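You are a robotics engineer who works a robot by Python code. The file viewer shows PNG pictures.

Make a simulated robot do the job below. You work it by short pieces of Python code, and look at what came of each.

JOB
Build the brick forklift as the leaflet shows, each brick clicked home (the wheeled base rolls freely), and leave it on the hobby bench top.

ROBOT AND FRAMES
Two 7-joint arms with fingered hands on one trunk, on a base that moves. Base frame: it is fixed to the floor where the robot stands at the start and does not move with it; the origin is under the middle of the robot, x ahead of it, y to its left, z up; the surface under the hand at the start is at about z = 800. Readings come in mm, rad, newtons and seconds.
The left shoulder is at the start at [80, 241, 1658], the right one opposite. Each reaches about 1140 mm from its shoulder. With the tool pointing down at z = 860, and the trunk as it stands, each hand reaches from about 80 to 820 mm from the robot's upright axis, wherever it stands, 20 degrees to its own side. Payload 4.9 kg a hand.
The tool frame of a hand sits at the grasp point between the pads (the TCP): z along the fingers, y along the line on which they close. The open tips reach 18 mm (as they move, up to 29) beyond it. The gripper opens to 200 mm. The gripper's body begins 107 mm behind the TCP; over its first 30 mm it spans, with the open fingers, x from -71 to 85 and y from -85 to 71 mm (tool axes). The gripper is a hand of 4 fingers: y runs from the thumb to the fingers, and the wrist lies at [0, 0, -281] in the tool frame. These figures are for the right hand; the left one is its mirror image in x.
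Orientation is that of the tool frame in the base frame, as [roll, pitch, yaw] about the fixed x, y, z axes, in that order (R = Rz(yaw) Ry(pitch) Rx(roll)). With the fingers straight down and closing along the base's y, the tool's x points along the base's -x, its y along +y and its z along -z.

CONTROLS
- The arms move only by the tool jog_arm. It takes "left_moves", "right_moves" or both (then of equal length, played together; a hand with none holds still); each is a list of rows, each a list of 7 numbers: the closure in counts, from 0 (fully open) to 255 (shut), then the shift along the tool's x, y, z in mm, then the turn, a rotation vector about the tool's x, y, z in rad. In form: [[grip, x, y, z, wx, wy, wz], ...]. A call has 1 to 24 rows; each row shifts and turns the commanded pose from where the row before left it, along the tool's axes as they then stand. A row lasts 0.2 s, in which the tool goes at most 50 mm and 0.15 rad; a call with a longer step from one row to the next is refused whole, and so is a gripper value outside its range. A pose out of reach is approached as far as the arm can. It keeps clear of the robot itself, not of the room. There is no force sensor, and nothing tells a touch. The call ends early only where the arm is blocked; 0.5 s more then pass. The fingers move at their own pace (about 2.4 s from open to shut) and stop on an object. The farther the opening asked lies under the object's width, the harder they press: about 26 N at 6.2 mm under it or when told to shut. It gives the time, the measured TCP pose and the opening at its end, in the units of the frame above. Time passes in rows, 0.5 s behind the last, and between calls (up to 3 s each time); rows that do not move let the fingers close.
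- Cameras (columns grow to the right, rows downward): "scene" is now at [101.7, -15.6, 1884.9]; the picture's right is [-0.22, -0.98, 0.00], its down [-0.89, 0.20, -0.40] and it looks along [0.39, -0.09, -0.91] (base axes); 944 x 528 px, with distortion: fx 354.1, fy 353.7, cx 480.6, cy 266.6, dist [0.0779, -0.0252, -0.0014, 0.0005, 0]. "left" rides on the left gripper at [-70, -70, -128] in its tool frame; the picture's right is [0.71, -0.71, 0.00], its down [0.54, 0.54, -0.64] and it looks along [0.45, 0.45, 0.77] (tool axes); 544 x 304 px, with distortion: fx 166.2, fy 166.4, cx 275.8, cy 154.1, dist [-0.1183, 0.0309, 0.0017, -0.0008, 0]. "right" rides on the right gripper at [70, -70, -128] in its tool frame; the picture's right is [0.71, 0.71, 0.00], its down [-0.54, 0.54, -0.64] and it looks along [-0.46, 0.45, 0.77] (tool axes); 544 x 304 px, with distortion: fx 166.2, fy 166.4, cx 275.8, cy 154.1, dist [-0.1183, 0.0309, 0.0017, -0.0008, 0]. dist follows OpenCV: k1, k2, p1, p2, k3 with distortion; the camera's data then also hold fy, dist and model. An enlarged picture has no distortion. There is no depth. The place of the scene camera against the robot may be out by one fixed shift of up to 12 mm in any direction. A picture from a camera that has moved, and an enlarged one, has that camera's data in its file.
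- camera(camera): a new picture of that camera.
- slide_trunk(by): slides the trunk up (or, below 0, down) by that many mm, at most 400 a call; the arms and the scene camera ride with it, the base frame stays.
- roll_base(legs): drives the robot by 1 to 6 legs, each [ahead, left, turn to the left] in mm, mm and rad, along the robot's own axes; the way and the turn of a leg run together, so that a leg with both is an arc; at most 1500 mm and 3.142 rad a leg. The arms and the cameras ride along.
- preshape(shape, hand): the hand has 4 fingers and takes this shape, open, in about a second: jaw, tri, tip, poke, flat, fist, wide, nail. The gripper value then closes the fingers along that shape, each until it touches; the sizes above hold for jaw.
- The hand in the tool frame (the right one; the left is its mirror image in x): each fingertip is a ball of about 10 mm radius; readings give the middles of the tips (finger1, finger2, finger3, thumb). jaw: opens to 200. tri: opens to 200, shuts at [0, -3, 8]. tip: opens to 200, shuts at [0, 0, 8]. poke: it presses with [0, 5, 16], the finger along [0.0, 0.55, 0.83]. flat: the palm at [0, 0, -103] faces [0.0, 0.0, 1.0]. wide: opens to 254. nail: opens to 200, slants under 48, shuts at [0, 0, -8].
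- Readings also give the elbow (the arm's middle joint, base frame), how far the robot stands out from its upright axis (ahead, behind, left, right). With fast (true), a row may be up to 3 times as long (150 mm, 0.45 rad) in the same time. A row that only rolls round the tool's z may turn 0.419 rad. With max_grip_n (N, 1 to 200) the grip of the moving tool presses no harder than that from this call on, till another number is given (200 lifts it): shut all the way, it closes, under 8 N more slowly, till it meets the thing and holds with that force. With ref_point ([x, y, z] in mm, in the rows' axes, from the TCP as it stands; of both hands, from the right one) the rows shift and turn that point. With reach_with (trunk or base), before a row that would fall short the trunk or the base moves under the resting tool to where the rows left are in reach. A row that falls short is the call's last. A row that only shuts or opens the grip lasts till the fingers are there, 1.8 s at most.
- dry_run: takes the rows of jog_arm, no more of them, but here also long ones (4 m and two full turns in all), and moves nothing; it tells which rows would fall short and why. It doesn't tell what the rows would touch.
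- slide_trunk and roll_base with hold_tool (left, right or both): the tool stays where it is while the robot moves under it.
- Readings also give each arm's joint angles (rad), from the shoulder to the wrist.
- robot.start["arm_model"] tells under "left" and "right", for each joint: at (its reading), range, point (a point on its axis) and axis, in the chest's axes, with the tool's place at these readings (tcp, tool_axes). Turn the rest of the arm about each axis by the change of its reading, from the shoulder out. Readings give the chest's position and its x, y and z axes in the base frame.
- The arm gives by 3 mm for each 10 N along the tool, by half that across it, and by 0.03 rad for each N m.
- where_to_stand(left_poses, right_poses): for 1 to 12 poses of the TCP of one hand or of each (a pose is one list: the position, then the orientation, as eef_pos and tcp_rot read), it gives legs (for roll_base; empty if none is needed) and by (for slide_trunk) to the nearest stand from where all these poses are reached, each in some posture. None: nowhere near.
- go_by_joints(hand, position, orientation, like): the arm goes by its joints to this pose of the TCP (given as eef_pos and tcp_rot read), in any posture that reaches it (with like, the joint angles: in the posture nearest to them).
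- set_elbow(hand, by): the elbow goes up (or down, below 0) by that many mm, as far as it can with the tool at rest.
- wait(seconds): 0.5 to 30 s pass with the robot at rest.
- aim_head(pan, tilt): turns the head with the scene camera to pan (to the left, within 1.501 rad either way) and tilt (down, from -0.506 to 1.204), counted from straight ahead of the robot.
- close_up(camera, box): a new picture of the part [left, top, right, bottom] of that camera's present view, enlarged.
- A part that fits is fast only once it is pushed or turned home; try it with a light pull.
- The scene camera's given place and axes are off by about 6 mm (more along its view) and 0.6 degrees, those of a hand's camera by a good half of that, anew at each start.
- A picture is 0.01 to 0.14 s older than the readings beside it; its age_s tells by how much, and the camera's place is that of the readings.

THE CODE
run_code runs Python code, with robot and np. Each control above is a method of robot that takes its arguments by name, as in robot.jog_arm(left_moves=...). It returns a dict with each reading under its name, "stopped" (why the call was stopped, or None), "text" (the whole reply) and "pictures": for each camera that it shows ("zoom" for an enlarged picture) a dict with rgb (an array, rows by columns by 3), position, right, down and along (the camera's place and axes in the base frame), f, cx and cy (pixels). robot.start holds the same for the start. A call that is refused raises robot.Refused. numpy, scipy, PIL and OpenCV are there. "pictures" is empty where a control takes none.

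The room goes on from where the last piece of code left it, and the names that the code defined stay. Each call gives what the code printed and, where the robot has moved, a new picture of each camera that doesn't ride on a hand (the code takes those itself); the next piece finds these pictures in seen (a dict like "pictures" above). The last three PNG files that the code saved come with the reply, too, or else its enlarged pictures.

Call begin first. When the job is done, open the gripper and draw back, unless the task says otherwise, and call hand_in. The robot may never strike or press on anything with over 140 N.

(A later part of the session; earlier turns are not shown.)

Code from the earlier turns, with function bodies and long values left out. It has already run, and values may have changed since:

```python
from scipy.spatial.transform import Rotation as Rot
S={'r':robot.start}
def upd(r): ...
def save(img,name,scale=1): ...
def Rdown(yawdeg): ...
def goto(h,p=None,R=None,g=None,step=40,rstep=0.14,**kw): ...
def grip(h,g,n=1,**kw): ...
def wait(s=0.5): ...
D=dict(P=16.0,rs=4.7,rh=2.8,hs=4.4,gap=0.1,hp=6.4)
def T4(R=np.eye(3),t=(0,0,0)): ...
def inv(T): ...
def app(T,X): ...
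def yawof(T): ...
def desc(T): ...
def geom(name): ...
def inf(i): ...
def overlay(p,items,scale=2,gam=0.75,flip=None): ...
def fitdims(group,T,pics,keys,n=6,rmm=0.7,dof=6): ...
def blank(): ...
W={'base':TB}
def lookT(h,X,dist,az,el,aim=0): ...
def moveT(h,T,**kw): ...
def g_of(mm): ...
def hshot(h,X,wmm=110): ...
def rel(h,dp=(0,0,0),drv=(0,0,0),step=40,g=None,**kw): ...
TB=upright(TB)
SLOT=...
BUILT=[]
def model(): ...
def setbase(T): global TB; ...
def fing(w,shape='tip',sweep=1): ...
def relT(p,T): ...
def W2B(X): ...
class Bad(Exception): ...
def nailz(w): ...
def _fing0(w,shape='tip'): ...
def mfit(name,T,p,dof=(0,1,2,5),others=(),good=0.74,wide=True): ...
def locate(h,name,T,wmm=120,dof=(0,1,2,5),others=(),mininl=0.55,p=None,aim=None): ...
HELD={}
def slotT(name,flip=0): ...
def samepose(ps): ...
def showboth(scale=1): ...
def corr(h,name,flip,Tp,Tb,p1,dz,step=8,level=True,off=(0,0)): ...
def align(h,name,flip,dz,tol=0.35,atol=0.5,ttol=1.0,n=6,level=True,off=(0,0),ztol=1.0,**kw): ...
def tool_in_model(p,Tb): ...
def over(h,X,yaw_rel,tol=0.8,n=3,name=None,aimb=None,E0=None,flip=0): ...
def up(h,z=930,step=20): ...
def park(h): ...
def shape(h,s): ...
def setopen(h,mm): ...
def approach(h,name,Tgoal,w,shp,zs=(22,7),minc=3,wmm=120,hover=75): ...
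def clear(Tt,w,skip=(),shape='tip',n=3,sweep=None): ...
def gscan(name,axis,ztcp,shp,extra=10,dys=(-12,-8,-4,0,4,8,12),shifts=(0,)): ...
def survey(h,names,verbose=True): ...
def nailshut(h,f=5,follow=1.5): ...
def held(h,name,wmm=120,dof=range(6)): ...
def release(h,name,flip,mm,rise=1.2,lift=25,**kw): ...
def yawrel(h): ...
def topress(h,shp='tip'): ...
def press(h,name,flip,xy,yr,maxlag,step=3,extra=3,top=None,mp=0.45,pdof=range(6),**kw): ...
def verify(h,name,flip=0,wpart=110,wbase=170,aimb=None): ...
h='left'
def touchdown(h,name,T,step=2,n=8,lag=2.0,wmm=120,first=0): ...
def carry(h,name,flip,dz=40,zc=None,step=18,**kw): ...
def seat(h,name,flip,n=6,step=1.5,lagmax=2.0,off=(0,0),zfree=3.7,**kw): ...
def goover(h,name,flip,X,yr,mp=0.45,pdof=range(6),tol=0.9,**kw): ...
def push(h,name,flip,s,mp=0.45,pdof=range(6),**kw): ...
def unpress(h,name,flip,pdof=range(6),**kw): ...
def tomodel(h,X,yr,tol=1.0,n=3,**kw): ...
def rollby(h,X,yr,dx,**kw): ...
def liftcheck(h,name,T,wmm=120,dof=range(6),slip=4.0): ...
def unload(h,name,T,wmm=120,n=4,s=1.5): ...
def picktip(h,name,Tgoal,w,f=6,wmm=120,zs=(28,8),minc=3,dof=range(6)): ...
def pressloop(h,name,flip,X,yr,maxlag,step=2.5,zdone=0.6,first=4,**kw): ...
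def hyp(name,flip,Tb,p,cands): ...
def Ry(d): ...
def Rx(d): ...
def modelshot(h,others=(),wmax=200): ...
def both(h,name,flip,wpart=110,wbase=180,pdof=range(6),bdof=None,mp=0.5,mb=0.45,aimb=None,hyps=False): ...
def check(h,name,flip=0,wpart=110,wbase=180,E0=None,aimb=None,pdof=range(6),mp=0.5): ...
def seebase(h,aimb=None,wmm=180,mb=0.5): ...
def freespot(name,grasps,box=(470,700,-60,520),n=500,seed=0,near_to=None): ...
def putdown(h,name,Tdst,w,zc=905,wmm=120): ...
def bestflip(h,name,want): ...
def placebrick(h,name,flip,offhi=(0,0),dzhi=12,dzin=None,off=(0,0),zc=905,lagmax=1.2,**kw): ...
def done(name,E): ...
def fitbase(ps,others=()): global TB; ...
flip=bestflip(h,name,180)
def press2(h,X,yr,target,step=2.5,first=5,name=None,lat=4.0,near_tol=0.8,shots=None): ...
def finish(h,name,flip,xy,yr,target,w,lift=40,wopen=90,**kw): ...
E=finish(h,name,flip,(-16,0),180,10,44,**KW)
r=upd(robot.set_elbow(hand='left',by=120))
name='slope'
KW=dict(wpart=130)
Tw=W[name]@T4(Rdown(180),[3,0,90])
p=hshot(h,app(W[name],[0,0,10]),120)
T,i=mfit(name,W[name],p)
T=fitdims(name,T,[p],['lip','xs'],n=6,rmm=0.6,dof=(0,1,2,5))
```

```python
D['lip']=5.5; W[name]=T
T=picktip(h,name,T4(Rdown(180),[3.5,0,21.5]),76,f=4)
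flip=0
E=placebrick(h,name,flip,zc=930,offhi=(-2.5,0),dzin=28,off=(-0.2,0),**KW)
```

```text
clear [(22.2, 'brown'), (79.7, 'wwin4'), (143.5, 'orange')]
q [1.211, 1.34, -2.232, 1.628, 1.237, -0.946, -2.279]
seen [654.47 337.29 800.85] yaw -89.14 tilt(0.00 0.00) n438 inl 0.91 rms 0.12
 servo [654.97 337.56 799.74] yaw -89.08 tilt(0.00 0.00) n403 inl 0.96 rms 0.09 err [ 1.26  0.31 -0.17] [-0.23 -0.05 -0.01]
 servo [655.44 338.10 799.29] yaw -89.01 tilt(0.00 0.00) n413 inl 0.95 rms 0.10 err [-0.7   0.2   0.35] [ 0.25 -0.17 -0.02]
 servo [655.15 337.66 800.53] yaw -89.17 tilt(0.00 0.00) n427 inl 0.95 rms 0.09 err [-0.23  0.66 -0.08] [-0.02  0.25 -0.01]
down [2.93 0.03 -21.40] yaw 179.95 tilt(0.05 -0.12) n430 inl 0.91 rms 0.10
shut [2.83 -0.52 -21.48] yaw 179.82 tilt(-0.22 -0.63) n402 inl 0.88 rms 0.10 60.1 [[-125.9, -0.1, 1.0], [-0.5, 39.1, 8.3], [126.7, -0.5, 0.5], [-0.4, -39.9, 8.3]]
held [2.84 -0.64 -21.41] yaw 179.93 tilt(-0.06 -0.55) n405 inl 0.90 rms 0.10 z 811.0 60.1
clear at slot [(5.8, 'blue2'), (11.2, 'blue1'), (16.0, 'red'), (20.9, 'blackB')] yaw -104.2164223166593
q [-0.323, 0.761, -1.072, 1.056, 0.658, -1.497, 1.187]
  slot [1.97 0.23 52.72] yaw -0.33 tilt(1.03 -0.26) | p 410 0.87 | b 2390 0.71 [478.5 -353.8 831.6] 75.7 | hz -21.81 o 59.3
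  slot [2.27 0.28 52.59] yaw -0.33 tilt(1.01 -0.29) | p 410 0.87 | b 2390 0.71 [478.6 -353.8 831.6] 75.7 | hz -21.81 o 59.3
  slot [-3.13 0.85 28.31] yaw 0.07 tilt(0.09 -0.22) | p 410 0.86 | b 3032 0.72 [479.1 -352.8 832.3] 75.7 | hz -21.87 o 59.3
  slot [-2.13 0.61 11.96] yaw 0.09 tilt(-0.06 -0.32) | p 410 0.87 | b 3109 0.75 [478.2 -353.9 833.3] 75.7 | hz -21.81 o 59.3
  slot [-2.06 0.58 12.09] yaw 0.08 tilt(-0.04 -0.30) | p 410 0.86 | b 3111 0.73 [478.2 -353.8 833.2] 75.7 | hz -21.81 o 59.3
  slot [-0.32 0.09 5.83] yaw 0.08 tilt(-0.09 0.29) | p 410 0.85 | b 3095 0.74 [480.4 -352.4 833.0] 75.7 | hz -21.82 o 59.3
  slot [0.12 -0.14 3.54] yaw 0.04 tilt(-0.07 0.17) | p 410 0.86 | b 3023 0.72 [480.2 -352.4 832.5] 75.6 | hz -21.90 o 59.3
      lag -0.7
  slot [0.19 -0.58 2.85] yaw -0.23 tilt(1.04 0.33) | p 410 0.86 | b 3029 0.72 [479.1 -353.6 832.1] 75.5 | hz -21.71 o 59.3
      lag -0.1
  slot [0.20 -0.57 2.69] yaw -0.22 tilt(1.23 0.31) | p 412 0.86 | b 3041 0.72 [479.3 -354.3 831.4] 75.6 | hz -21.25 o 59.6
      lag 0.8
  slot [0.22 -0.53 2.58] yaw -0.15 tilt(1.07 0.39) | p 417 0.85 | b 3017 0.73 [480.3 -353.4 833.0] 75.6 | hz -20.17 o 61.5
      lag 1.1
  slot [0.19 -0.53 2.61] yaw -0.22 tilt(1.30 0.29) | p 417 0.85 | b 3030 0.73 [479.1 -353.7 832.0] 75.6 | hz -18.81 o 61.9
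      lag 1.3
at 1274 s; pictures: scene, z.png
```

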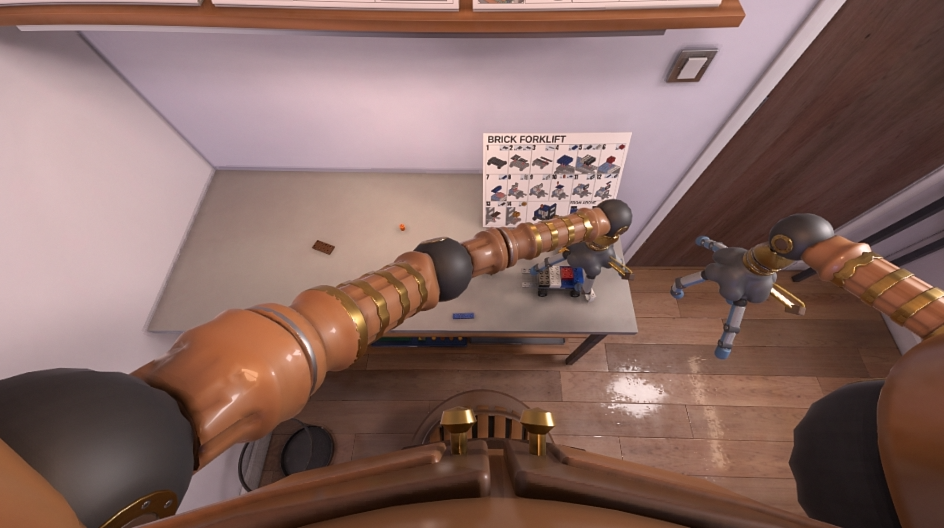

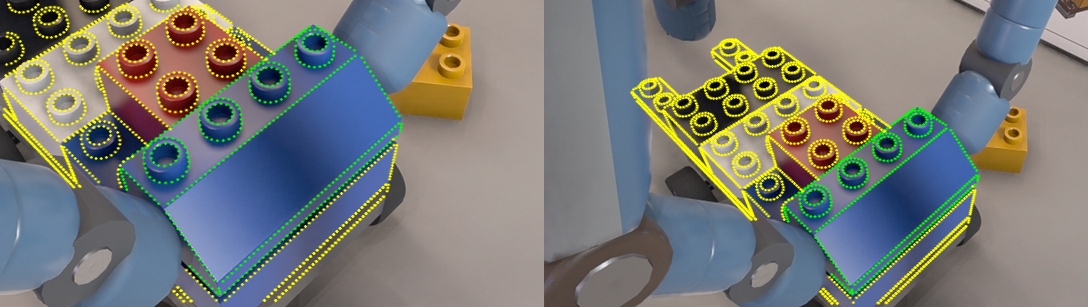

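```python
release(h,name,flip,76,rise=0.8,lift=40,**KW); topress(h)
goover(h,name,flip,[-44.5,0,25.6+3+23.2+22],180,tol=0.7,**KW)
for k in range(9):
    E,lag=push(h,name,flip,4 if k==0 else 2.5,**KW); t=tool_in_model(S['E'][3],S['E'][2])[:3,3]
    if lag>14.5 or np.degrees(E[0,2])>11 or abs(t[0]+44.5)>4: break
showboth()
```

```text
slot [0.15 -0.29 2.75] yaw 0.08 tilt(0.80 0.04) | p 419 0.90 | b 2904 0.76 [479.6 -352.7 832.7] 75.6 | hz -57.85 o 76.1
  slot [0.03 -0.04 3.35] yaw 0.20 tilt(0.72 -0.06) | p 283 0.88 | b 1401 0.84 [479.7 -352.6 832.4] 75.6 | hz -57.49 o 0.0
  slot [-0.06 0.04 3.68] yaw 0.19 tilt(0.63 -0.24) | p 233 0.83 | b 1371 0.82 [478.4 -353.6 832.6] 75.6 | hz -51.03 o 0.0
  slot [-0.36 0.20 4.18] yaw 0.19 tilt(2.45 -0.49) | p 190 0.89 | b 1426 0.82 [479.6 -353.3 831.7] 75.6 | hz -43.99 o 0.0
      tool [-45.15   0.15  73.76]
  slot [-0.40 0.17 4.20] yaw 0.18 tilt(2.76 -0.66) | p 177 0.93 | b 1471 0.81 [479.4 -353.2 831.8] 75.7 | hz -41.40 o 0.0
      tool [-45.6   -0.58  71.19] lag 1.4
  slot [-0.44 0.16 4.13] yaw 0.19 tilt(3.78 -0.88) | p 177 0.93 | b 1498 0.81 [479.5 -353.5 831.7] 75.8 | hz -41.06 o 0.0
      tool [-45.31  -0.81  70.78] lag 3.5
  slot [-0.38 0.13 3.89] yaw 0.18 tilt(3.88 -0.89) | p 177 0.92 | b 1461 0.81 [479.3 -354.1 831.8] 75.8 | hz -40.98 o 0.0
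      tool [-45.21  -1.    70.45] lag 5.7
  slot [-0.41 0.11 3.07] yaw 0.22 tilt(3.83 -1.57) | p 176 0.96 | b 1482 0.81 [479.9 -354.6 833.1] 75.6 | hz -40.91 o 0.0
      tool [-45.26  -1.29  69.56] lag 7.3
  slot [-0.34 0.05 1.95] yaw 0.25 tilt(3.48 -2.02) | p 172 0.96 | b 1453 0.75 [479.4 -353.3 832.2] 75.6 | hz -40.89 o 0.0
      tool [-45.32  -1.5   68.42] lag 8.7
  slot [-0.82 1.25 3.15] yaw 0.52 tilt(2.44 -1.92) | p 169 0.81 | b 1407 0.72 [478.9 -355.4 832.8] 75.7 | hz -38.67 o 0.0
      tool [-45.42  -1.12  67.4 ] lag 10.1
  slot [-0.10 -0.06 0.46] yaw -0.17 tilt(1.33 -0.37) | p 176 0.83 | b 1474 0.75 [479.0 -355.3 832.8] 75.7 | hz -41.15 o 0.0
      tool [-46.   -1.2  67.2] lag 12.4
  slot [0.24 -0.16 0.57] yaw 0.18 tilt(-1.33 0.08) | p 179 0.88 | b 1394 0.70 [477.5 -355.6 832.7] 75.7 | hz -40.99 o 0.0
      tool [-45.96  -1.26  67.15] lag 14.9
at 1303 s; pictures: scene, z.png
```

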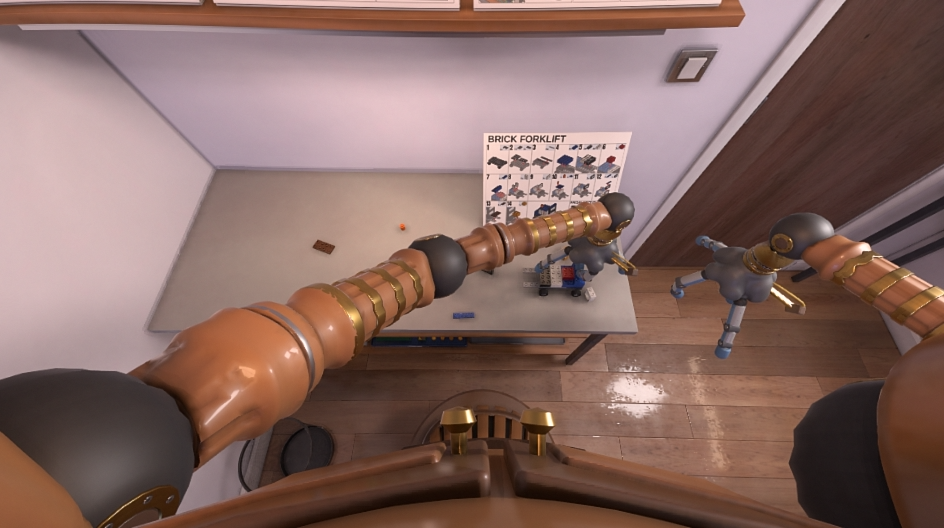

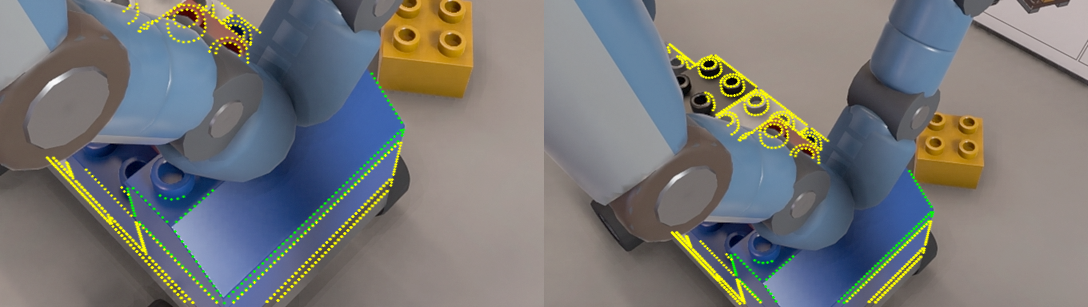

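```python
S['E']=(np.eye(4),); unpress(h,name,flip,**KW); E=verify(h,name,flip,wpart=130)
p=hshot(h,app(TB,[-64,10,25]),80); save(overlay(p,[],scale=2,gam=0.6),'y.png')
```

```text
slot [0.31 -0.73 -1.07] yaw -0.38 tilt(0.88 0.68) | p 383 0.84 | b 2966 0.77 [478.8 -352.9 832.8] 75.7 | hz -61.00 o 88.8
  slot [0.38 -0.84 -1.39] yaw -0.41 tilt(0.77 0.71) | p 371 0.87 | b 3086 0.76 [478.9 -352.9 832.8] 75.7 | hz -61.25 o 88.8
VERIFY slope [0.35 -0.79 -1.33] yaw -0.38 tilt(0.74 0.70) corner heights [-0.73 -1.51 -1.14 -1.92] n749 inl 0.84 rms 0.11 n3086 inl 0.76 rms 0.13
at 1309 s; pictures: scene, z.png, y.png
```

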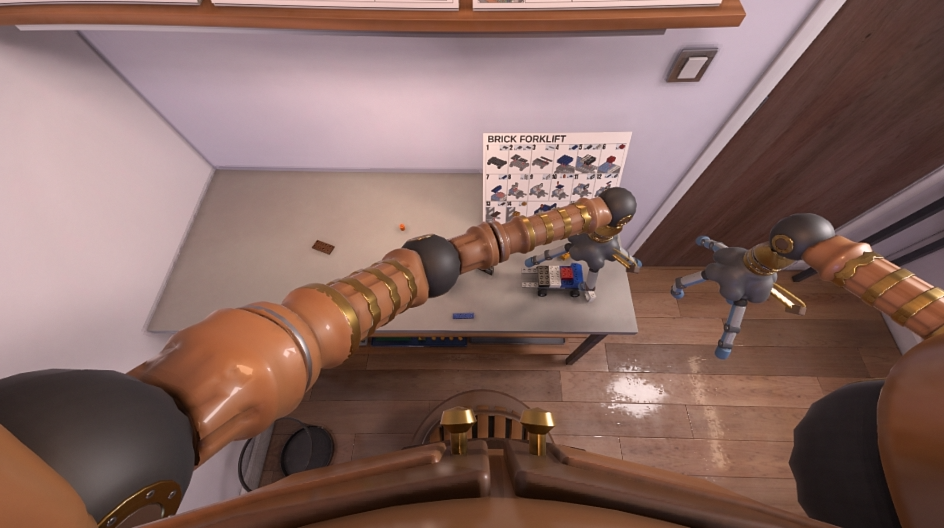

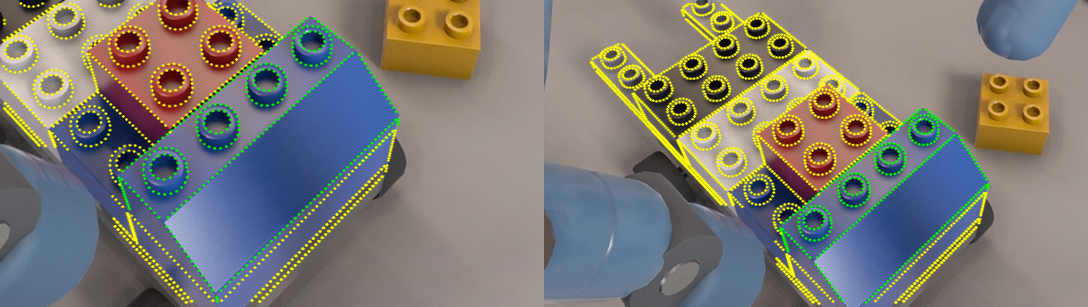

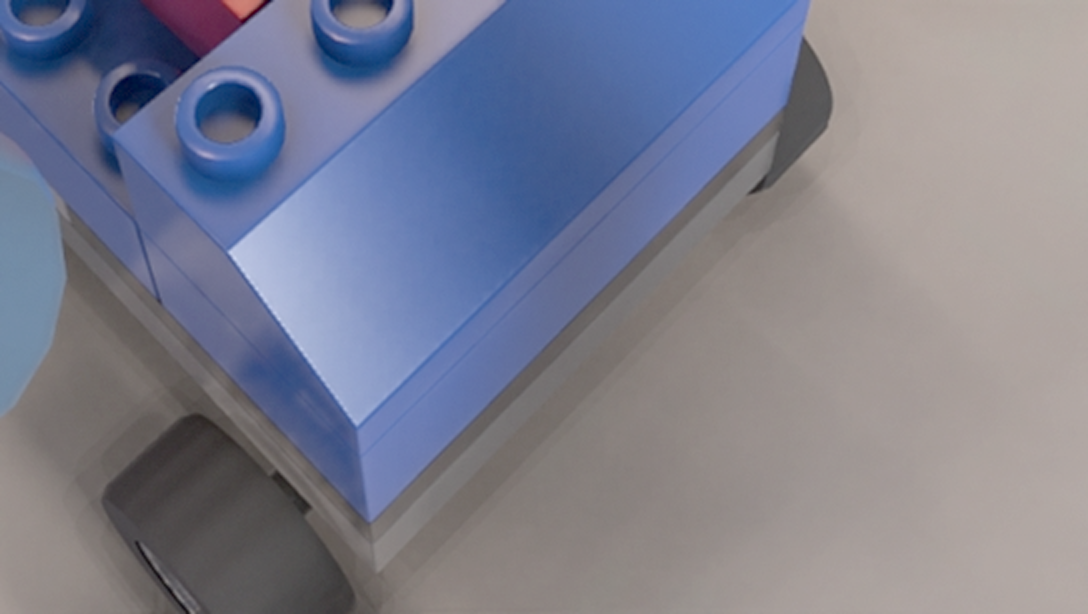

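```python
D['lip']=6.4; E=verify(h,name,flip,wpart=130); BUILT.append('slope'); setbase(TB)
rollby(h,(32,0,47.6),180,50)
up(h,940); moveT(h,T4(Rdown(-104),[450,-390,950]),g=0); wait(1); survey(h,['wwinB','yellow'])
for k in['wwinA','wwinB']: gscan(k,'y',43.5,'tip',dys=(-8,-4,0,4,8))
blank()
```

```text
slot [-0.26 -0.22 -0.40] yaw -0.07 tilt(1.44 -0.10) | p 438 0.91 | b 3089 0.76 [478.9 -352.9 832.8] 75.7 | hz -60.28 o 88.8
VERIFY slope [-0.26 -0.20 -0.42] yaw -0.06 tilt(1.41 -0.09) corner heights [-0.08  0.01 -0.86 -0.76] n853 inl 0.87 rms 0.10 n3089 inl 0.75 rms 0.13
  base [478.97 -352.83 831.25] yaw 75.72 tilt(0.00 0.00) n1963 inl 0.70 rms 0.14 tool [30.46 -0.2  74.39]
  base [479.59 -353.06 830.97] yaw 75.74 tilt(0.00 0.00) n1761 inl 0.72 rms 0.14 tool [30.9  -0.24 55.82]
  base [479.55 -352.37 831.53] yaw 75.65 tilt(0.00 0.00) n1726 inl 0.71 rms 0.14 tool [32.43  0.78 51.27]
  base [478.46 -351.31 832.59] yaw 75.64 tilt(0.00 0.00) n1814 inl 0.73 rms 0.14 tool [31.98  0.65 47.92]
  base [491.81 -304.29 832.16] yaw 75.61 tilt(0.00 0.00) n1810 inl 0.72 rms 0.14 tool [32.04  0.67 47.93]
  base [492.54 -305.13 831.50] yaw 75.68 tilt(0.00 0.00) n2078 inl 0.69 rms 0.14 tool [33.23  1.01 71.57]
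wwinB [412.51 -429.80 799.70] yaw 2.99 tilt(0.00 0.00) n265 inl 0.84 rms 0.13 [ 1.36 -0.49] ok
yellow [568.26 -408.44 799.70] yaw 21.98 tilt(0.00 0.00) n337 inl 0.87 rms 0.12 [ 1.85 -0.21] ok
wwinA y shift 0 -8:26 bwin2 | -4:24 bwin2 | 0:19 greyL | 4:12 greyL | 8:6 greyL
wwinB y shift 0 -8:21 slope | -4:17 yellow | 0:15 yellow | 4:14 yellow | 8:13 yellow
at 1335 s; pictures: scene, z.png
```

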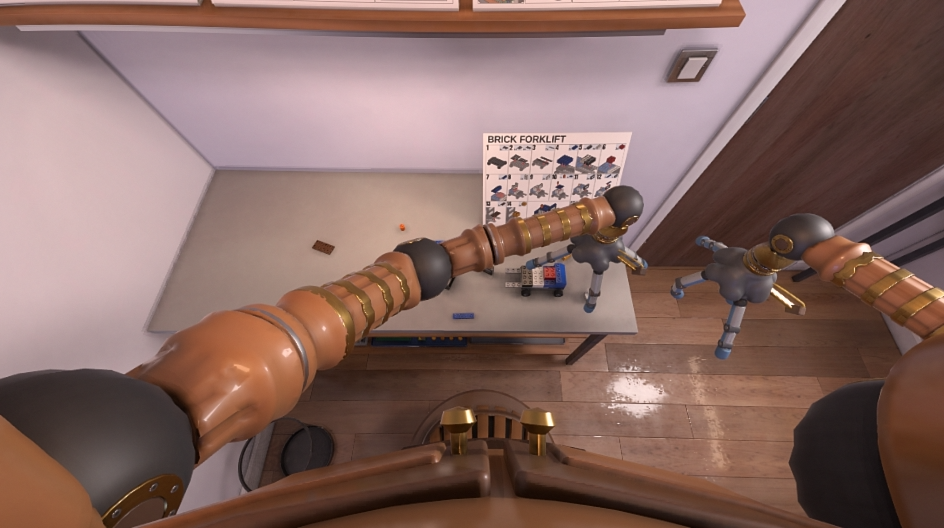

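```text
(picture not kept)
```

```python
for k in['wwinA','wwinB']: gscan(k,'x',43.5,'tip',dys=(-8,-4,0,4,8))
r=upd(robot.set_elbow(hand='left',by=120)); print(r['left_elbow'])
name='wwinB'; KW=dict(wpart=110)
T=picktip(h,name,T4(Rdown(-90),[0,0,43.0]),44,f=6,zs=(25,8))
```

```text
wwinA x shift 0 -8:-4 bwin2 | -4:-2 bwin2 | 0:-1 bwin2 | 4:1 bwin2 | 8:4 bwin2
wwinB x shift 0 -8:23 blue1 | -4:28 base | 0:34 base | 4:40 base | 8:37 slope
[475.6, -1.4, 1386.9]
clear [(33.6, 'base'), (39.6, 'blue1'), (39.9, 'slope')]
q [-0.337, 1.112, -1.726, 1.096, 1.21, -1.234, 1.822]
seen [412.58 -428.72 799.70] yaw 2.56 tilt(0.00 0.00) n263 inl 0.89 rms 0.09
 servo [414.03 -429.54 799.42] yaw 2.62 tilt(0.00 0.00) n227 inl 0.87 rms 0.09 err [-2.04  0.89  2.19] [ 0.29 -0.02 -0.14]
 servo [415.15 -428.81 799.29] yaw 2.48 tilt(0.00 0.00) n238 inl 0.88 rms 0.09 err [ 1.01  0.83 -1.  ] [-0.46  0.14 -0.26]
 servo [413.16 -428.88 799.28] yaw 2.54 tilt(0.00 0.00) n238 inl 0.87 rms 0.09 err [-0.22 -1.95  0.56] [-0.12 -0.31  0.33]
 servo [413.85 -428.90 799.31] yaw 2.67 tilt(0.00 0.00) n236 inl 0.89 rms 0.09 err [-0.27 -0.48  0.06] [-0.07  0.2   0.35]
down [-0.32 0.61 -43.35] yaw 90.45 tilt(-0.09 0.20) n243 inl 0.88 rms 0.09
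shut [-0.52 -0.56 -42.91] yaw 90.12 tilt(-0.12 0.53) n212 inl 0.81 rms 0.09 28.2 [[-118.4, -0.5, 4.6], [-0.2, 22.9, 7.8], [115.9, 0.0, 6.0], [0.6, -22.7, 8.2]]
held [-0.45 -0.60 -42.89] yaw 90.14 tilt(-0.11 0.48) n212 inl 0.83 rms 0.09 z 811.1 28.2
at 1355 s; pictures: scene, z.png
```

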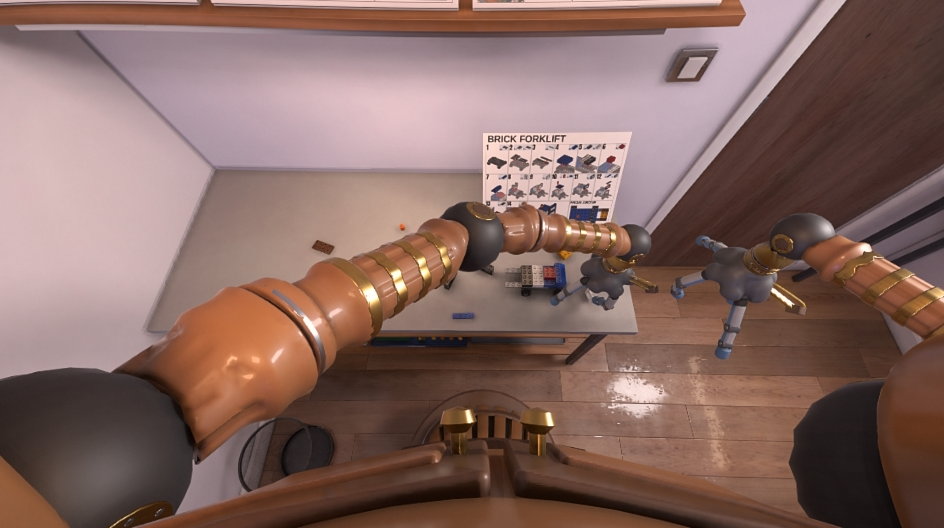

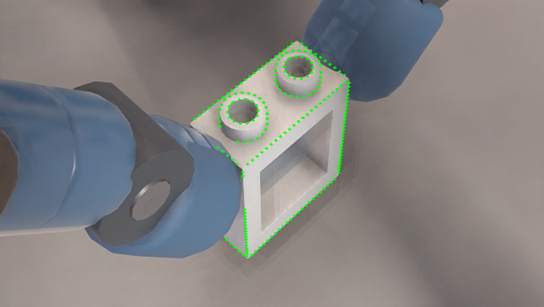

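```python
_geom=geom
def geom(name):
    g=_geom(name)
    if 'win' in name:
        t=D['wt']; z0=D['wz0']; z1=D['wz1']; s=[]
        long_x=g['a']>g['b']; L=max(g['a'],g['b'])-t; th=min(g['a'],g['b'])
        for sg in(-1,1):
            c=[(-L,z0),(L,z0),(L,z1),(-L,z1)]
            for k in range(4):
                (u,v),(u2,v2)=c[k],c[(k+1)%4]
                s.append(((u,sg*th,v),(u2,sg*th,v2)) if long_x else ((sg*th,u,v),(sg*th,u2,v2)))
        g['segs']=np.concatenate([g['segs'],np.array(s,float)])
    return g
D.update(wt=4.0,wz0=6.4,wz1=32.0)
p,nm,T=S['last']; T=fitdims(name,T,[p],['wt','wz0','wz1'],n=4,rmm=0.5)
save(overlay(p,[(name,T,(0,255,0))],scale=2),'z.png')
```

```text
[411.11 -429.46 811.04] yaw 2.55 tilt(0.29 0.01) n281 inl 0.71 rms 0.12 {'P': 16.0, 'rs': 4.8, 'rh': 3.05, 'hs': 4.0, 'gap': 0.25, 'hp': 6.4, 'lip': 6.4, 'xs': np.float64(-0.0), 'wt': np.float64(4.3), 'wz0': np.float64(6.7), 'wz1': np.float64(32.0)} 0.577
[411.12 -429.44 811.00] yaw 2.63 tilt(0.32 0.02) n280 inl 0.83 rms 0.11 {'P': 16.0, 'rs': 4.8, 'rh': 3.05, 'hs': 4.0, 'gap': 0.25, 'hp': 6.4, 'lip': 6.4, 'xs': np.float64(-0.0), 'wt': np.float64(4.6), 'wz0': np.float64(7.0), 'wz1': np.float64(31.95)} 0.585
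[411.11 -429.43 810.98] yaw 2.54 tilt(0.32 0.04) n280 inl 0.86 rms 0.09 {'P': 16.0, 'rs': 4.8, 'rh': 3.05, 'hs': 4.0, 'gap': 0.25, 'hp': 6.4, 'lip': 6.4, 'xs': np.float64(-0.0), 'wt': np.float64(4.65), 'wz0': np.float64(7.3), 'wz1': np.float64(31.8)} 0.587
[411.14 -429.42 810.89] yaw 2.47 tilt(0.35 0.13) n276 inl 0.86 rms 0.09 {'P': 16.0, 'rs': 4.8, 'rh': 3.05, 'hs': 4.0, 'gap': 0.25, 'hp': 6.4, 'lip': 6.4, 'xs': np.float64(-0.0), 'wt': np.float64(4.65), 'wz0': np.float64(7.3), 'wz1': np.float64(31.8)} 0.588
at 1355 s; pictures: z.png
```

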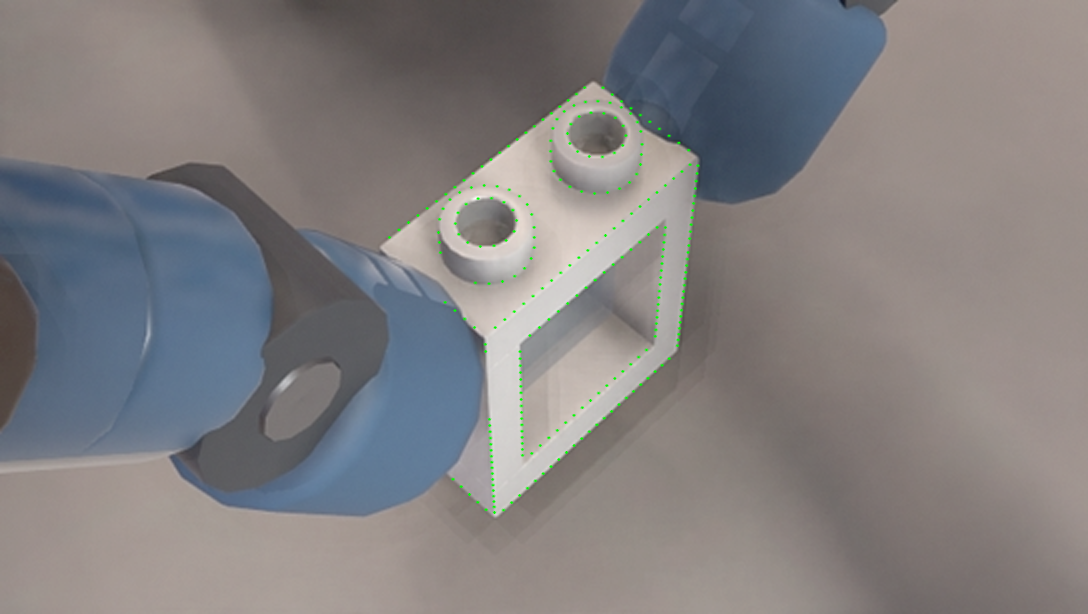

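```python
HELD[h]=inv(p['toolv'])@T
up(h,950,step=10); flip=bestflip(h,name,90); print(flip)
E=placebrick(h,name,flip,zc=950,offhi=(2.5,-2.5),dzin=28,off=(0.2,-0.2),**KW)
```

```text
180
clear at slot [(3.1, 'slope'), (10.1, 'red'), (21.9, 'whiteB'), (22.3, 'blue2')] yaw 165.54955020028436
q [-0.077, 1.222, -1.948, 1.264, 1.321, -1.107, -0.119]
  slot [-2.89 -1.24 49.05] yaw 0.26 tilt(0.11 -0.34) | p 276 0.88 | b 2663 0.68 [491.0 -302.7 834.3] 75.7 | hz -43.02 o 28.2
  slot [-3.06 -1.21 49.11] yaw 0.27 tilt(0.11 -0.34) | p 276 0.87 | b 2659 0.68 [491.0 -302.7 834.3] 75.7 | hz -43.02 o 28.2
  slot [2.87 -1.93 27.89] yaw -0.39 tilt(-0.02 0.03) | p 276 0.84 | b 2851 0.70 [491.9 -303.9 831.9] 75.6 | hz -42.94 o 28.2
  slot [2.25 -2.06 12.07] yaw 0.13 tilt(-0.07 -0.12) | p 277 0.89 | b 2818 0.69 [491.1 -304.4 832.7] 75.8 | hz -42.66 o 28.2
  slot [2.31 -2.04 12.15] yaw 0.15 tilt(-0.16 -0.23) | p 277 0.88 | b 2836 0.68 [491.1 -304.4 832.6] 75.8 | hz -42.64 o 28.2
  slot [0.07 -0.57 6.14] yaw 0.18 tilt(1.70 0.60) | p 226 0.88 | b 2822 0.69 [492.5 -304.1 832.8] 75.7 | hz -42.62 o 28.1
  slot [0.27 -0.97 6.09] yaw -0.14 tilt(0.13 -0.05) | p 231 0.87 | b 2828 0.67 [491.3 -304.3 831.4] 75.7 | hz -42.45 o 28.2
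  slot [-0.13 -0.14 5.74] yaw -0.23 tilt(-0.27 -0.09) | p 226 0.88 | b 2813 0.68 [490.6 -303.6 832.3] 75.7 | hz -42.68 o 28.1
  slot [1.35 -0.14 5.66] yaw 0.37 tilt(-0.32 -0.26) | p 227 0.89 | b 2824 0.69 [489.9 -302.8 831.4] 75.7 | hz -42.54 o 28.1
  slot [-2.03 -2.67 4.42] yaw -1.19 tilt(2.03 1.96) | p 237 0.81 | b 2815 0.67 [492.0 -304.1 833.3] 75.7 | hz -43.74 o 28.1
  slot [0.84 -0.43 4.48] yaw 0.02 tilt(-0.84 2.32) | p 218 0.89 | b 2841 0.68 [491.6 -304.3 833.2] 75.7 | hz -42.58 o 27.1
      lag 0.4
  slot [0.92 -0.40 3.74] yaw -0.09 tilt(-0.11 2.00) | p 220 0.88 | b 2856 0.69 [491.5 -304.9 831.6] 75.7 | hz -42.46 o 27.2
      lag 1.0
  slot [0.82 -0.54 3.55] yaw -0.15 tilt(0.51 1.89) | p 220 0.88 | b 2811 0.68 [490.1 -306.7 831.3] 75.8 | hz -42.00 o 27.3
      lag 1.9
Traceback (most recent call last):
  File "code109", line 4, in <module>
    E=placebrick(h,name,flip,zc=950,offhi=(2.5,-2.5),dzin=28,off=(0.2,-0.2),**KW)
  File "code89", line 15, in placebrick
    if E[2,3]>3.75 or np.abs(E[:2,3]).max()>0.8: raise Bad('not seated')
                                                 ^^^^^^^^^^^^^^^^^^^^^^^
Bad: not seated
at 1374 s; pictures: scene, z.png
```

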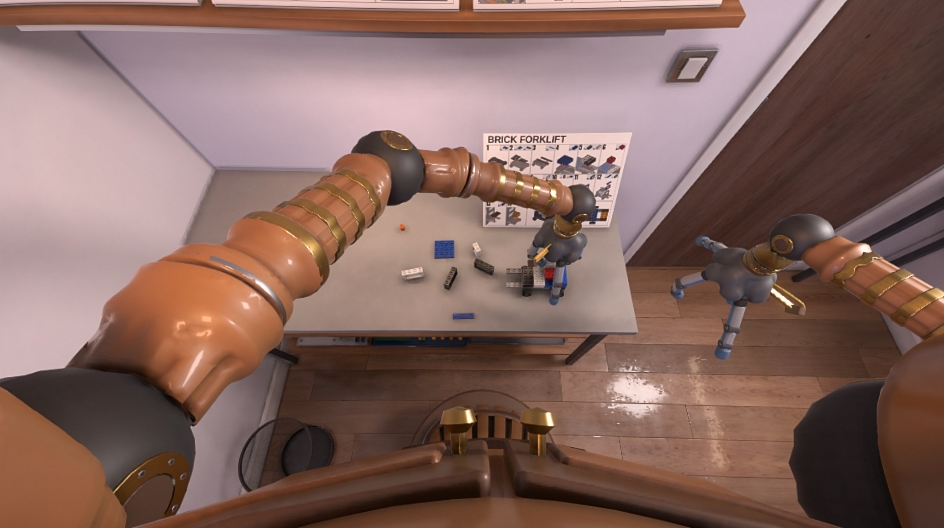

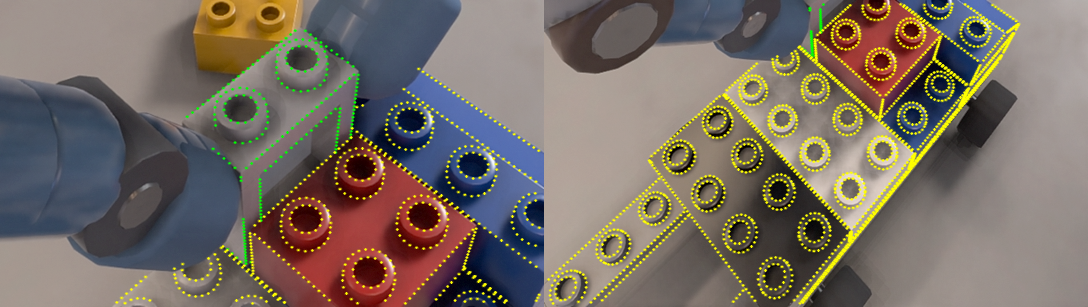

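```python
def gripush(h,name,flip,f,lag0,lagmax,step=1.5,n=8,**kw):
    grip(h,255,2,max_grip_n=f); wait(1); E,Tp,Tb,p1=both(h,name,flip,**kw); z0=tool_in_model(p1,Tb)[2,3]-lag0; print(S['r'][h+'_fingertips'])
    for k in range(1,n+1):
        rel(h,[0,0,-step]); E,Tp,Tb,p1=both(h,name,flip,hyps=True,**kw); lag=tool_in_model(p1,Tb)[2,3]-(z0-k*step); print('      lag %.1f'%lag)
        if lag>lagmax or np.degrees(np.hypot(E[0,2],E[1,2]))>6: break
    S['E']=(E,Tp,Tb,p1); S['lag']=lag; showboth(); return E
E=gripush(h,name,flip,14,1.9,5.0,**KW)
```

```text
slot [0.92 -0.46 3.76] yaw -0.12 tilt(0.23 2.00) | p 226 0.88 | b 2810 0.69 [490.1 -306.6 831.4] 75.8 | hz -41.35 o 28.3
[[-116.2, 0.5, 6.1], [-0.5, 23.0, 7.9], [115.0, 0.0, 6.3], [-0.7, -21.2, 7.3]]
  slot [0.76 -0.58 3.37] yaw -0.15 tilt(0.48 1.67) | p 226 0.88 | b 2815 0.68 [490.8 -306.5 832.8] 75.6 | hz -41.36 o 28.5
      lag 3.0
  slot [0.81 -0.49 3.38] yaw -0.05 tilt(0.51 1.32) | p 226 0.88 | b 2834 0.70 [490.7 -305.9 832.7] 75.7 | hz -40.85 o 28.9
      lag 4.0
  slot [0.85 -0.49 3.54] yaw -0.02 tilt(0.52 0.83) | p 230 0.89 | b 2851 0.68 [490.8 -305.4 832.8] 75.7 | hz -40.22 o 29.3
      lag 5.1
at 1379 s; pictures: scene, z.png
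```

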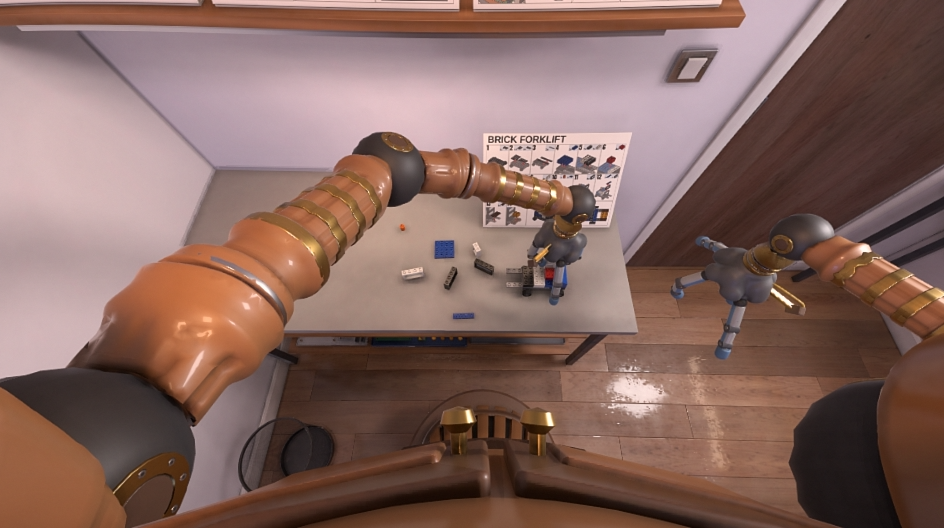

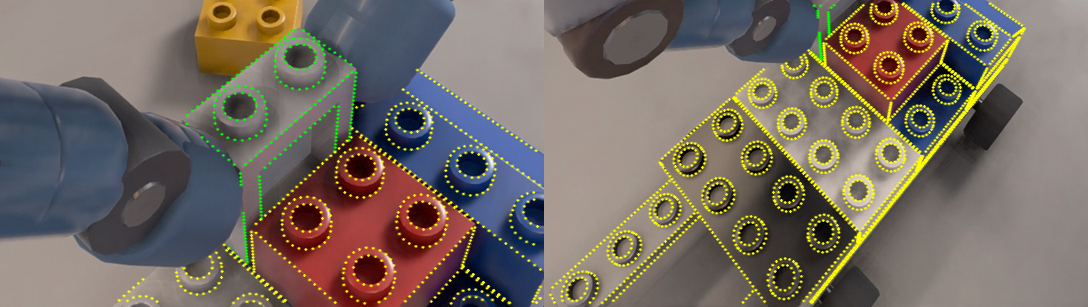

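```python
rel(h,[0,0,6.8],step=2); 
S['E']=align(h,name,flip,5.3,n=6,tol=0.33,off=(0.0,0.0),ztol=0.9,**KW)
E,Tp,Tb,p1=seat(h,name,flip,n=4,step=1.3,lagmax=1.0,off=(0,0),**KW); showboth()
```

```text
slot [1.16 -0.63 4.24] yaw 0.02 tilt(-0.51 2.70) | p 224 0.90 | b 2837 0.68 [491.8 -303.5 833.3] 75.6 | hz -41.60 o 28.8
  slot [0.97 -0.15 5.46] yaw 0.06 tilt(0.47 1.25) | p 226 0.87 | b 2832 0.67 [489.9 -307.1 832.6] 75.7 | hz -41.46 o 28.8
  slot [-0.07 0.14 5.47] yaw -0.03 tilt(-0.25 -0.57) | p 229 0.87 | b 2820 0.67 [490.5 -306.9 832.7] 75.8 | hz -41.43 o 28.8
  slot [0.20 -0.13 3.69] yaw -1.05 tilt(-1.07 -0.86) | p 228 0.86 | b 2793 0.68 [490.1 -306.4 833.0] 75.7 | hz -41.78 o 28.2
      lag -0.2
  slot [-0.12 -0.34 3.00] yaw -0.53 tilt(-0.84 0.59) | p 224 0.88 | b 2858 0.67 [490.0 -306.6 832.1] 75.8 | hz -41.54 o 28.1
      lag 0.3
  slot [-0.12 -0.31 2.61] yaw -0.39 tilt(-0.81 -0.37) | p 225 0.89 | b 2828 0.68 [490.9 -305.3 832.1] 75.7 | hz -41.25 o 28.1
      lag 0.9
  slot [-0.14 -0.30 1.95] yaw -0.33 tilt(0.18 -0.88) | p 219 0.90 | b 2803 0.67 [490.8 -305.9 832.1] 75.7 | hz -41.47 o 27.1
      lag 1.7
at 1388 s; pictures: scene, z.png
```

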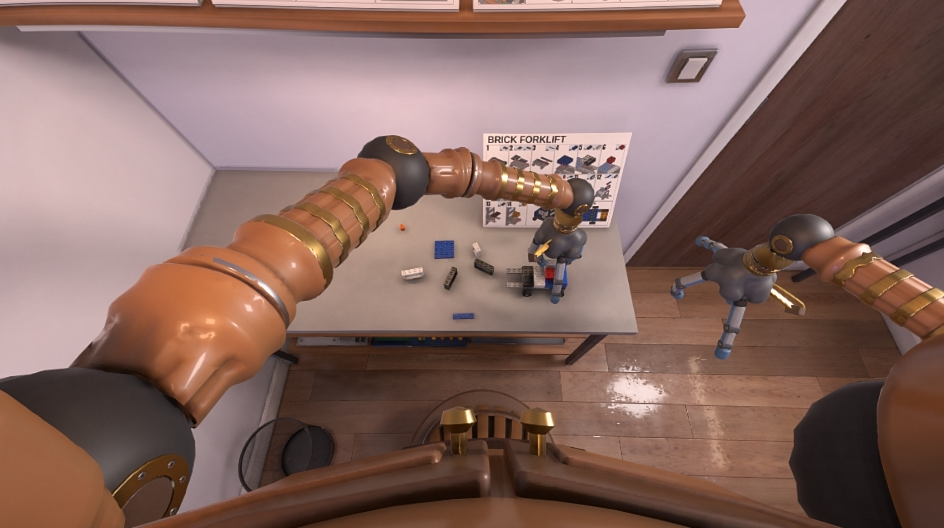

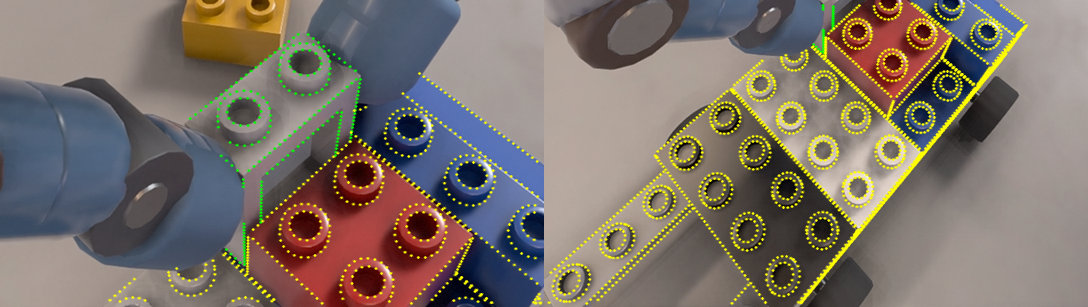

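```python
E=gripush(h,name,flip,14,1.7,4.5,**KW)
```

```text
slot [-0.08 -0.24 1.89] yaw -0.27 tilt(0.32 -0.92) | p 219 0.91 | b 2843 0.67 [489.7 -306.9 832.6] 75.8 | hz -41.43 o 27.1
[[-116.2, 0.5, 6.1], [0.0, 22.9, 7.8], [114.9, 0.2, 6.1], [0.0, -22.8, 8.5]]
  slot [-0.16 -0.27 0.51] yaw -0.29 tilt(0.42 -1.43) | p 218 0.90 | b 2838 0.67 [490.0 -306.4 832.5] 75.7 | hz -41.56 o 26.8
      lag 1.9
  slot [-0.21 -0.27 0.31] yaw -0.46 tilt(0.35 -1.71) | p 219 0.88 | b 2819 0.68 [491.3 -307.4 832.7] 75.7 | hz -41.33 o 27.9
      lag 3.0
  slot [-0.16 -0.30 0.15] yaw -0.28 tilt(0.19 -1.43) | p 219 0.89 | b 2823 0.67 [491.3 -307.0 832.7] 75.7 | hz -41.18 o 28.3
      lag 4.2
  slot [-0.20 -0.31 -0.06] yaw -0.16 tilt(0.16 -1.29) | p 218 0.91 | b 2799 0.68 [490.2 -305.6 831.8] 75.7 | hz -41.04 o 28.5
      lag 5.3
at 1393 s; pictures: scene, z.png
```

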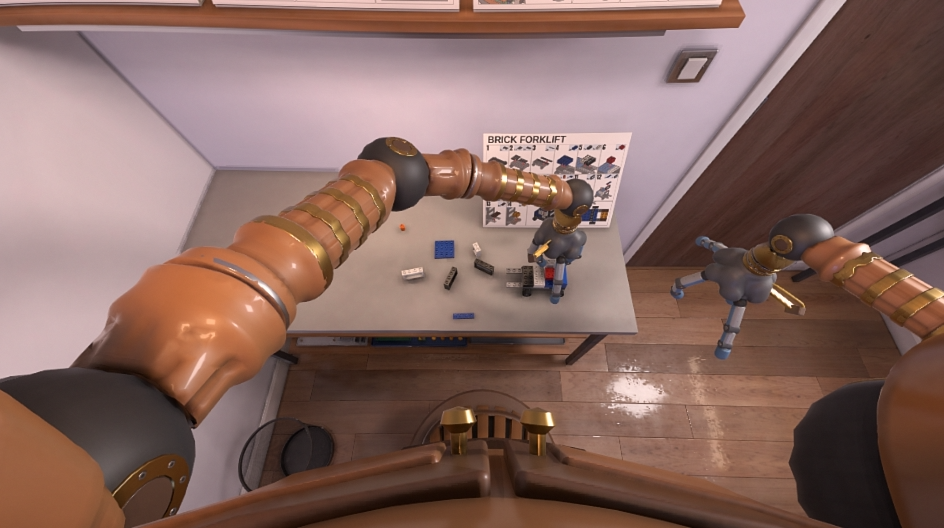

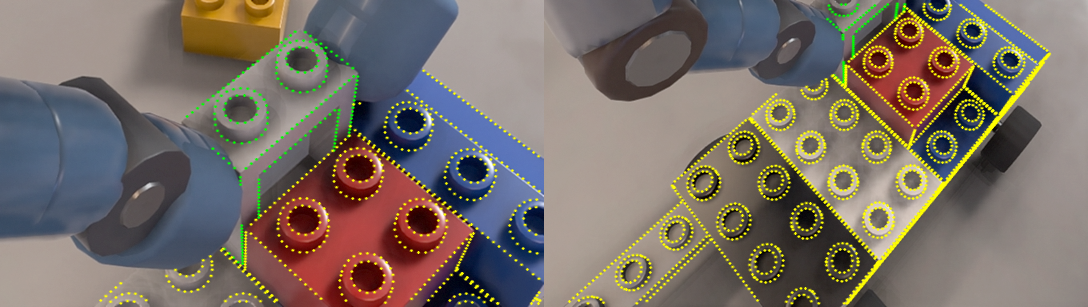

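```python
rel(h,[0,0,4.5],step=2); S['E']=both(h,name,flip,hyps=True,**KW)
release(h,name,flip,42,rise=0,lift=35,**KW); setopen(h,90); E=verify(h,name,flip)
```

```text
slot [-0.27 -0.30 -0.09] yaw -0.17 tilt(0.42 -1.27) | p 216 0.88 | b 2832 0.65 [490.0 -306.6 830.8] 75.6 | hz -41.53 o 27.7
  slot [-0.33 -0.37 0.04] yaw -0.09 tilt(1.54 -0.40) | p 241 0.91 | b 3046 0.67 [488.6 -313.3 833.3] 75.7 | hz -75.19 o 43.0
  slot [-0.28 -0.26 -0.14] yaw -0.07 tilt(1.45 -0.63) | p 259 0.91 | b 2921 0.71 [488.6 -313.3 833.1] 75.7 | hz -75.41 o 89.7
VERIFY wwinB [-0.29 -0.30 -0.21] yaw 0.05 tilt(1.35 -0.52) corner heights [ 0.09  0.23 -0.66 -0.52] n306 inl 0.91 rms 0.07 n2921 inl 0.72 rms 0.15
at 1404 s; pictures: scene, z.png
```

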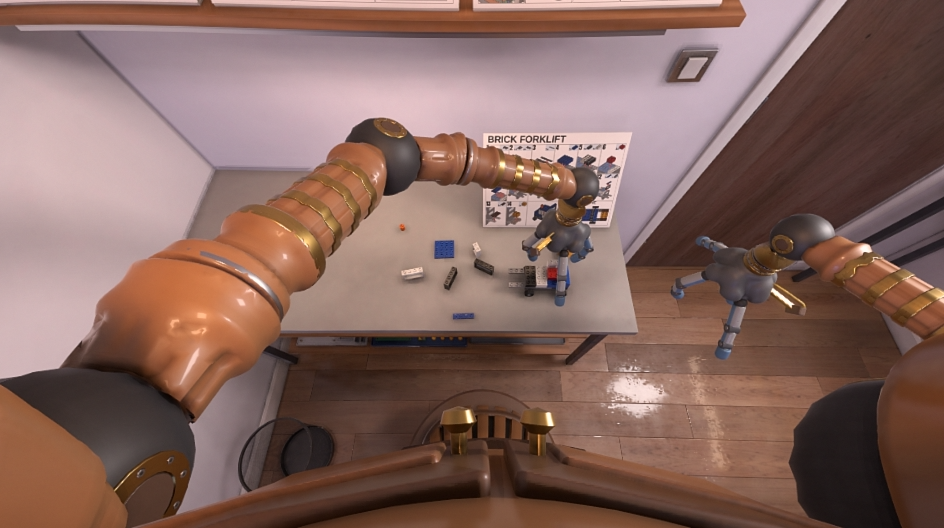

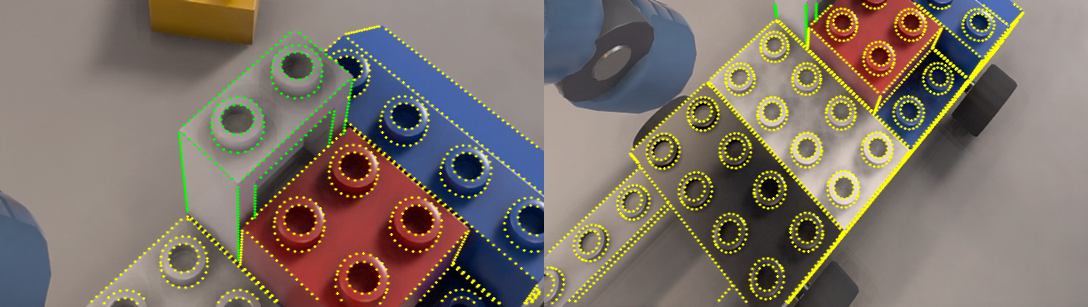

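```python
topress(h)
press2(h,[-17,-24,25.6+38.4+4+23],90,6.5,step=2,first=4,name=name,near_tol=0.6)
setopen(h,90); E=verify(h,name,flip)
```

```text
press from [-17.25 -24.31  90.99] (-16.3 -23.3 z87.45 lag0.5 0.65) (-17.4 -23.6 z86.75 lag1.8 0.67) (-17.4 -23.6 z86.71 lag3.7 0.64) (-17.4 -23.5 z86.55 lag5.6 0.65)
  slot [-0.23 -0.42 -0.43] yaw -0.02 tilt(0.06 -0.06) | p 256 0.93 | b 2788 0.72 [489.1 -313.0 833.7] 75.6 | hz -79.63 o 88.8
VERIFY wwinB [-0.24 -0.34 -0.66] yaw 0.01 tilt(-0.09 -0.46) corner heights [-0.75 -0.62 -0.7  -0.57] n308 inl 0.93 rms 0.08 n2788 inl 0.72 rms 0.14
at 1423 s; pictures: scene, z.png
```

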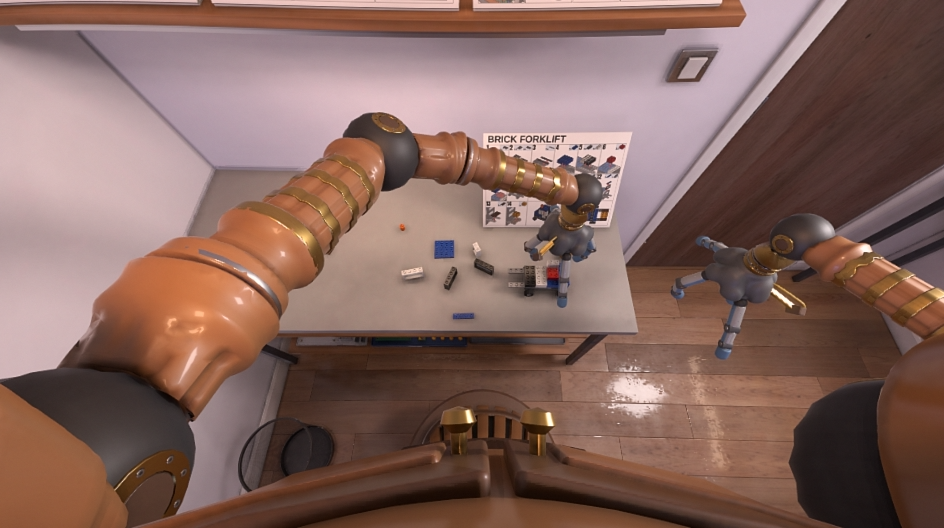

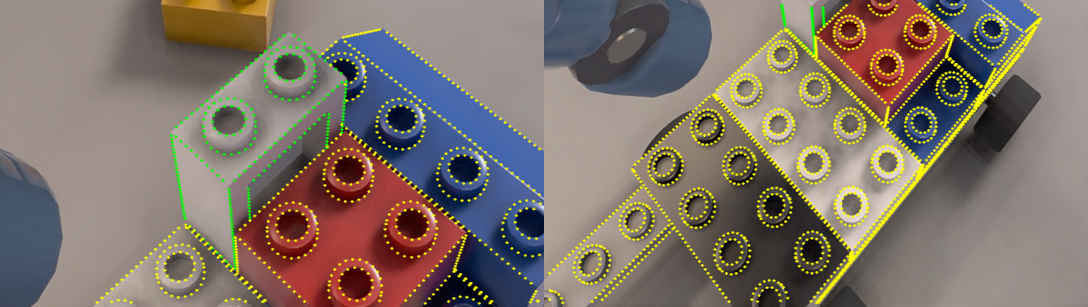

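```python
done(name,E)
def sideview(h,X,az,el=20,dist=250,aim=8,pts=None,wmm=85,fit=None):
    up(h,985); setopen(h,200)
    Tl=lookT(h,app(TB,X),dist,az,el,aim=aim); c=clear(Tl,200,n=2); zmin=min(app(Tl,[c_ for c_,r in fing(200)])[:,2]); print(c,zmin)
    if c[0][0]<10 or zmin<818: raise Bad('no room to look')
    Th=Tl.copy(); Th[2,3]=985; r=moveT(h,Th)
    if r['stopped']: raise Bad('stopped')
    goto(h,Tl[:3,3],Tl[:3,:3],step=15); wait(1)
    ps=[hshot(h,app(TB,q),wmm) for q in (pts or [X])]
    save(np.vstack([overlay(q,[],scale=2,gam=0.6) for q in ps]),'z.png'); return ps
ps=sideview(h,[-30,32,28],-14,el=18,dist=250,aim=10,pts=[[-35,32,30],[35,32,18]])
```

```text
BUILT ['black34', 'black24', 'greyL', 'greyR', 'blue2', 'blue1', 'whiteB', 'blackB', 'red', 'slope', 'wwinB']
[(23.1, 'blackB'), (34.7, 'slope')] 820.7832737777638
at 1432 s; pictures: scene, z.png
```

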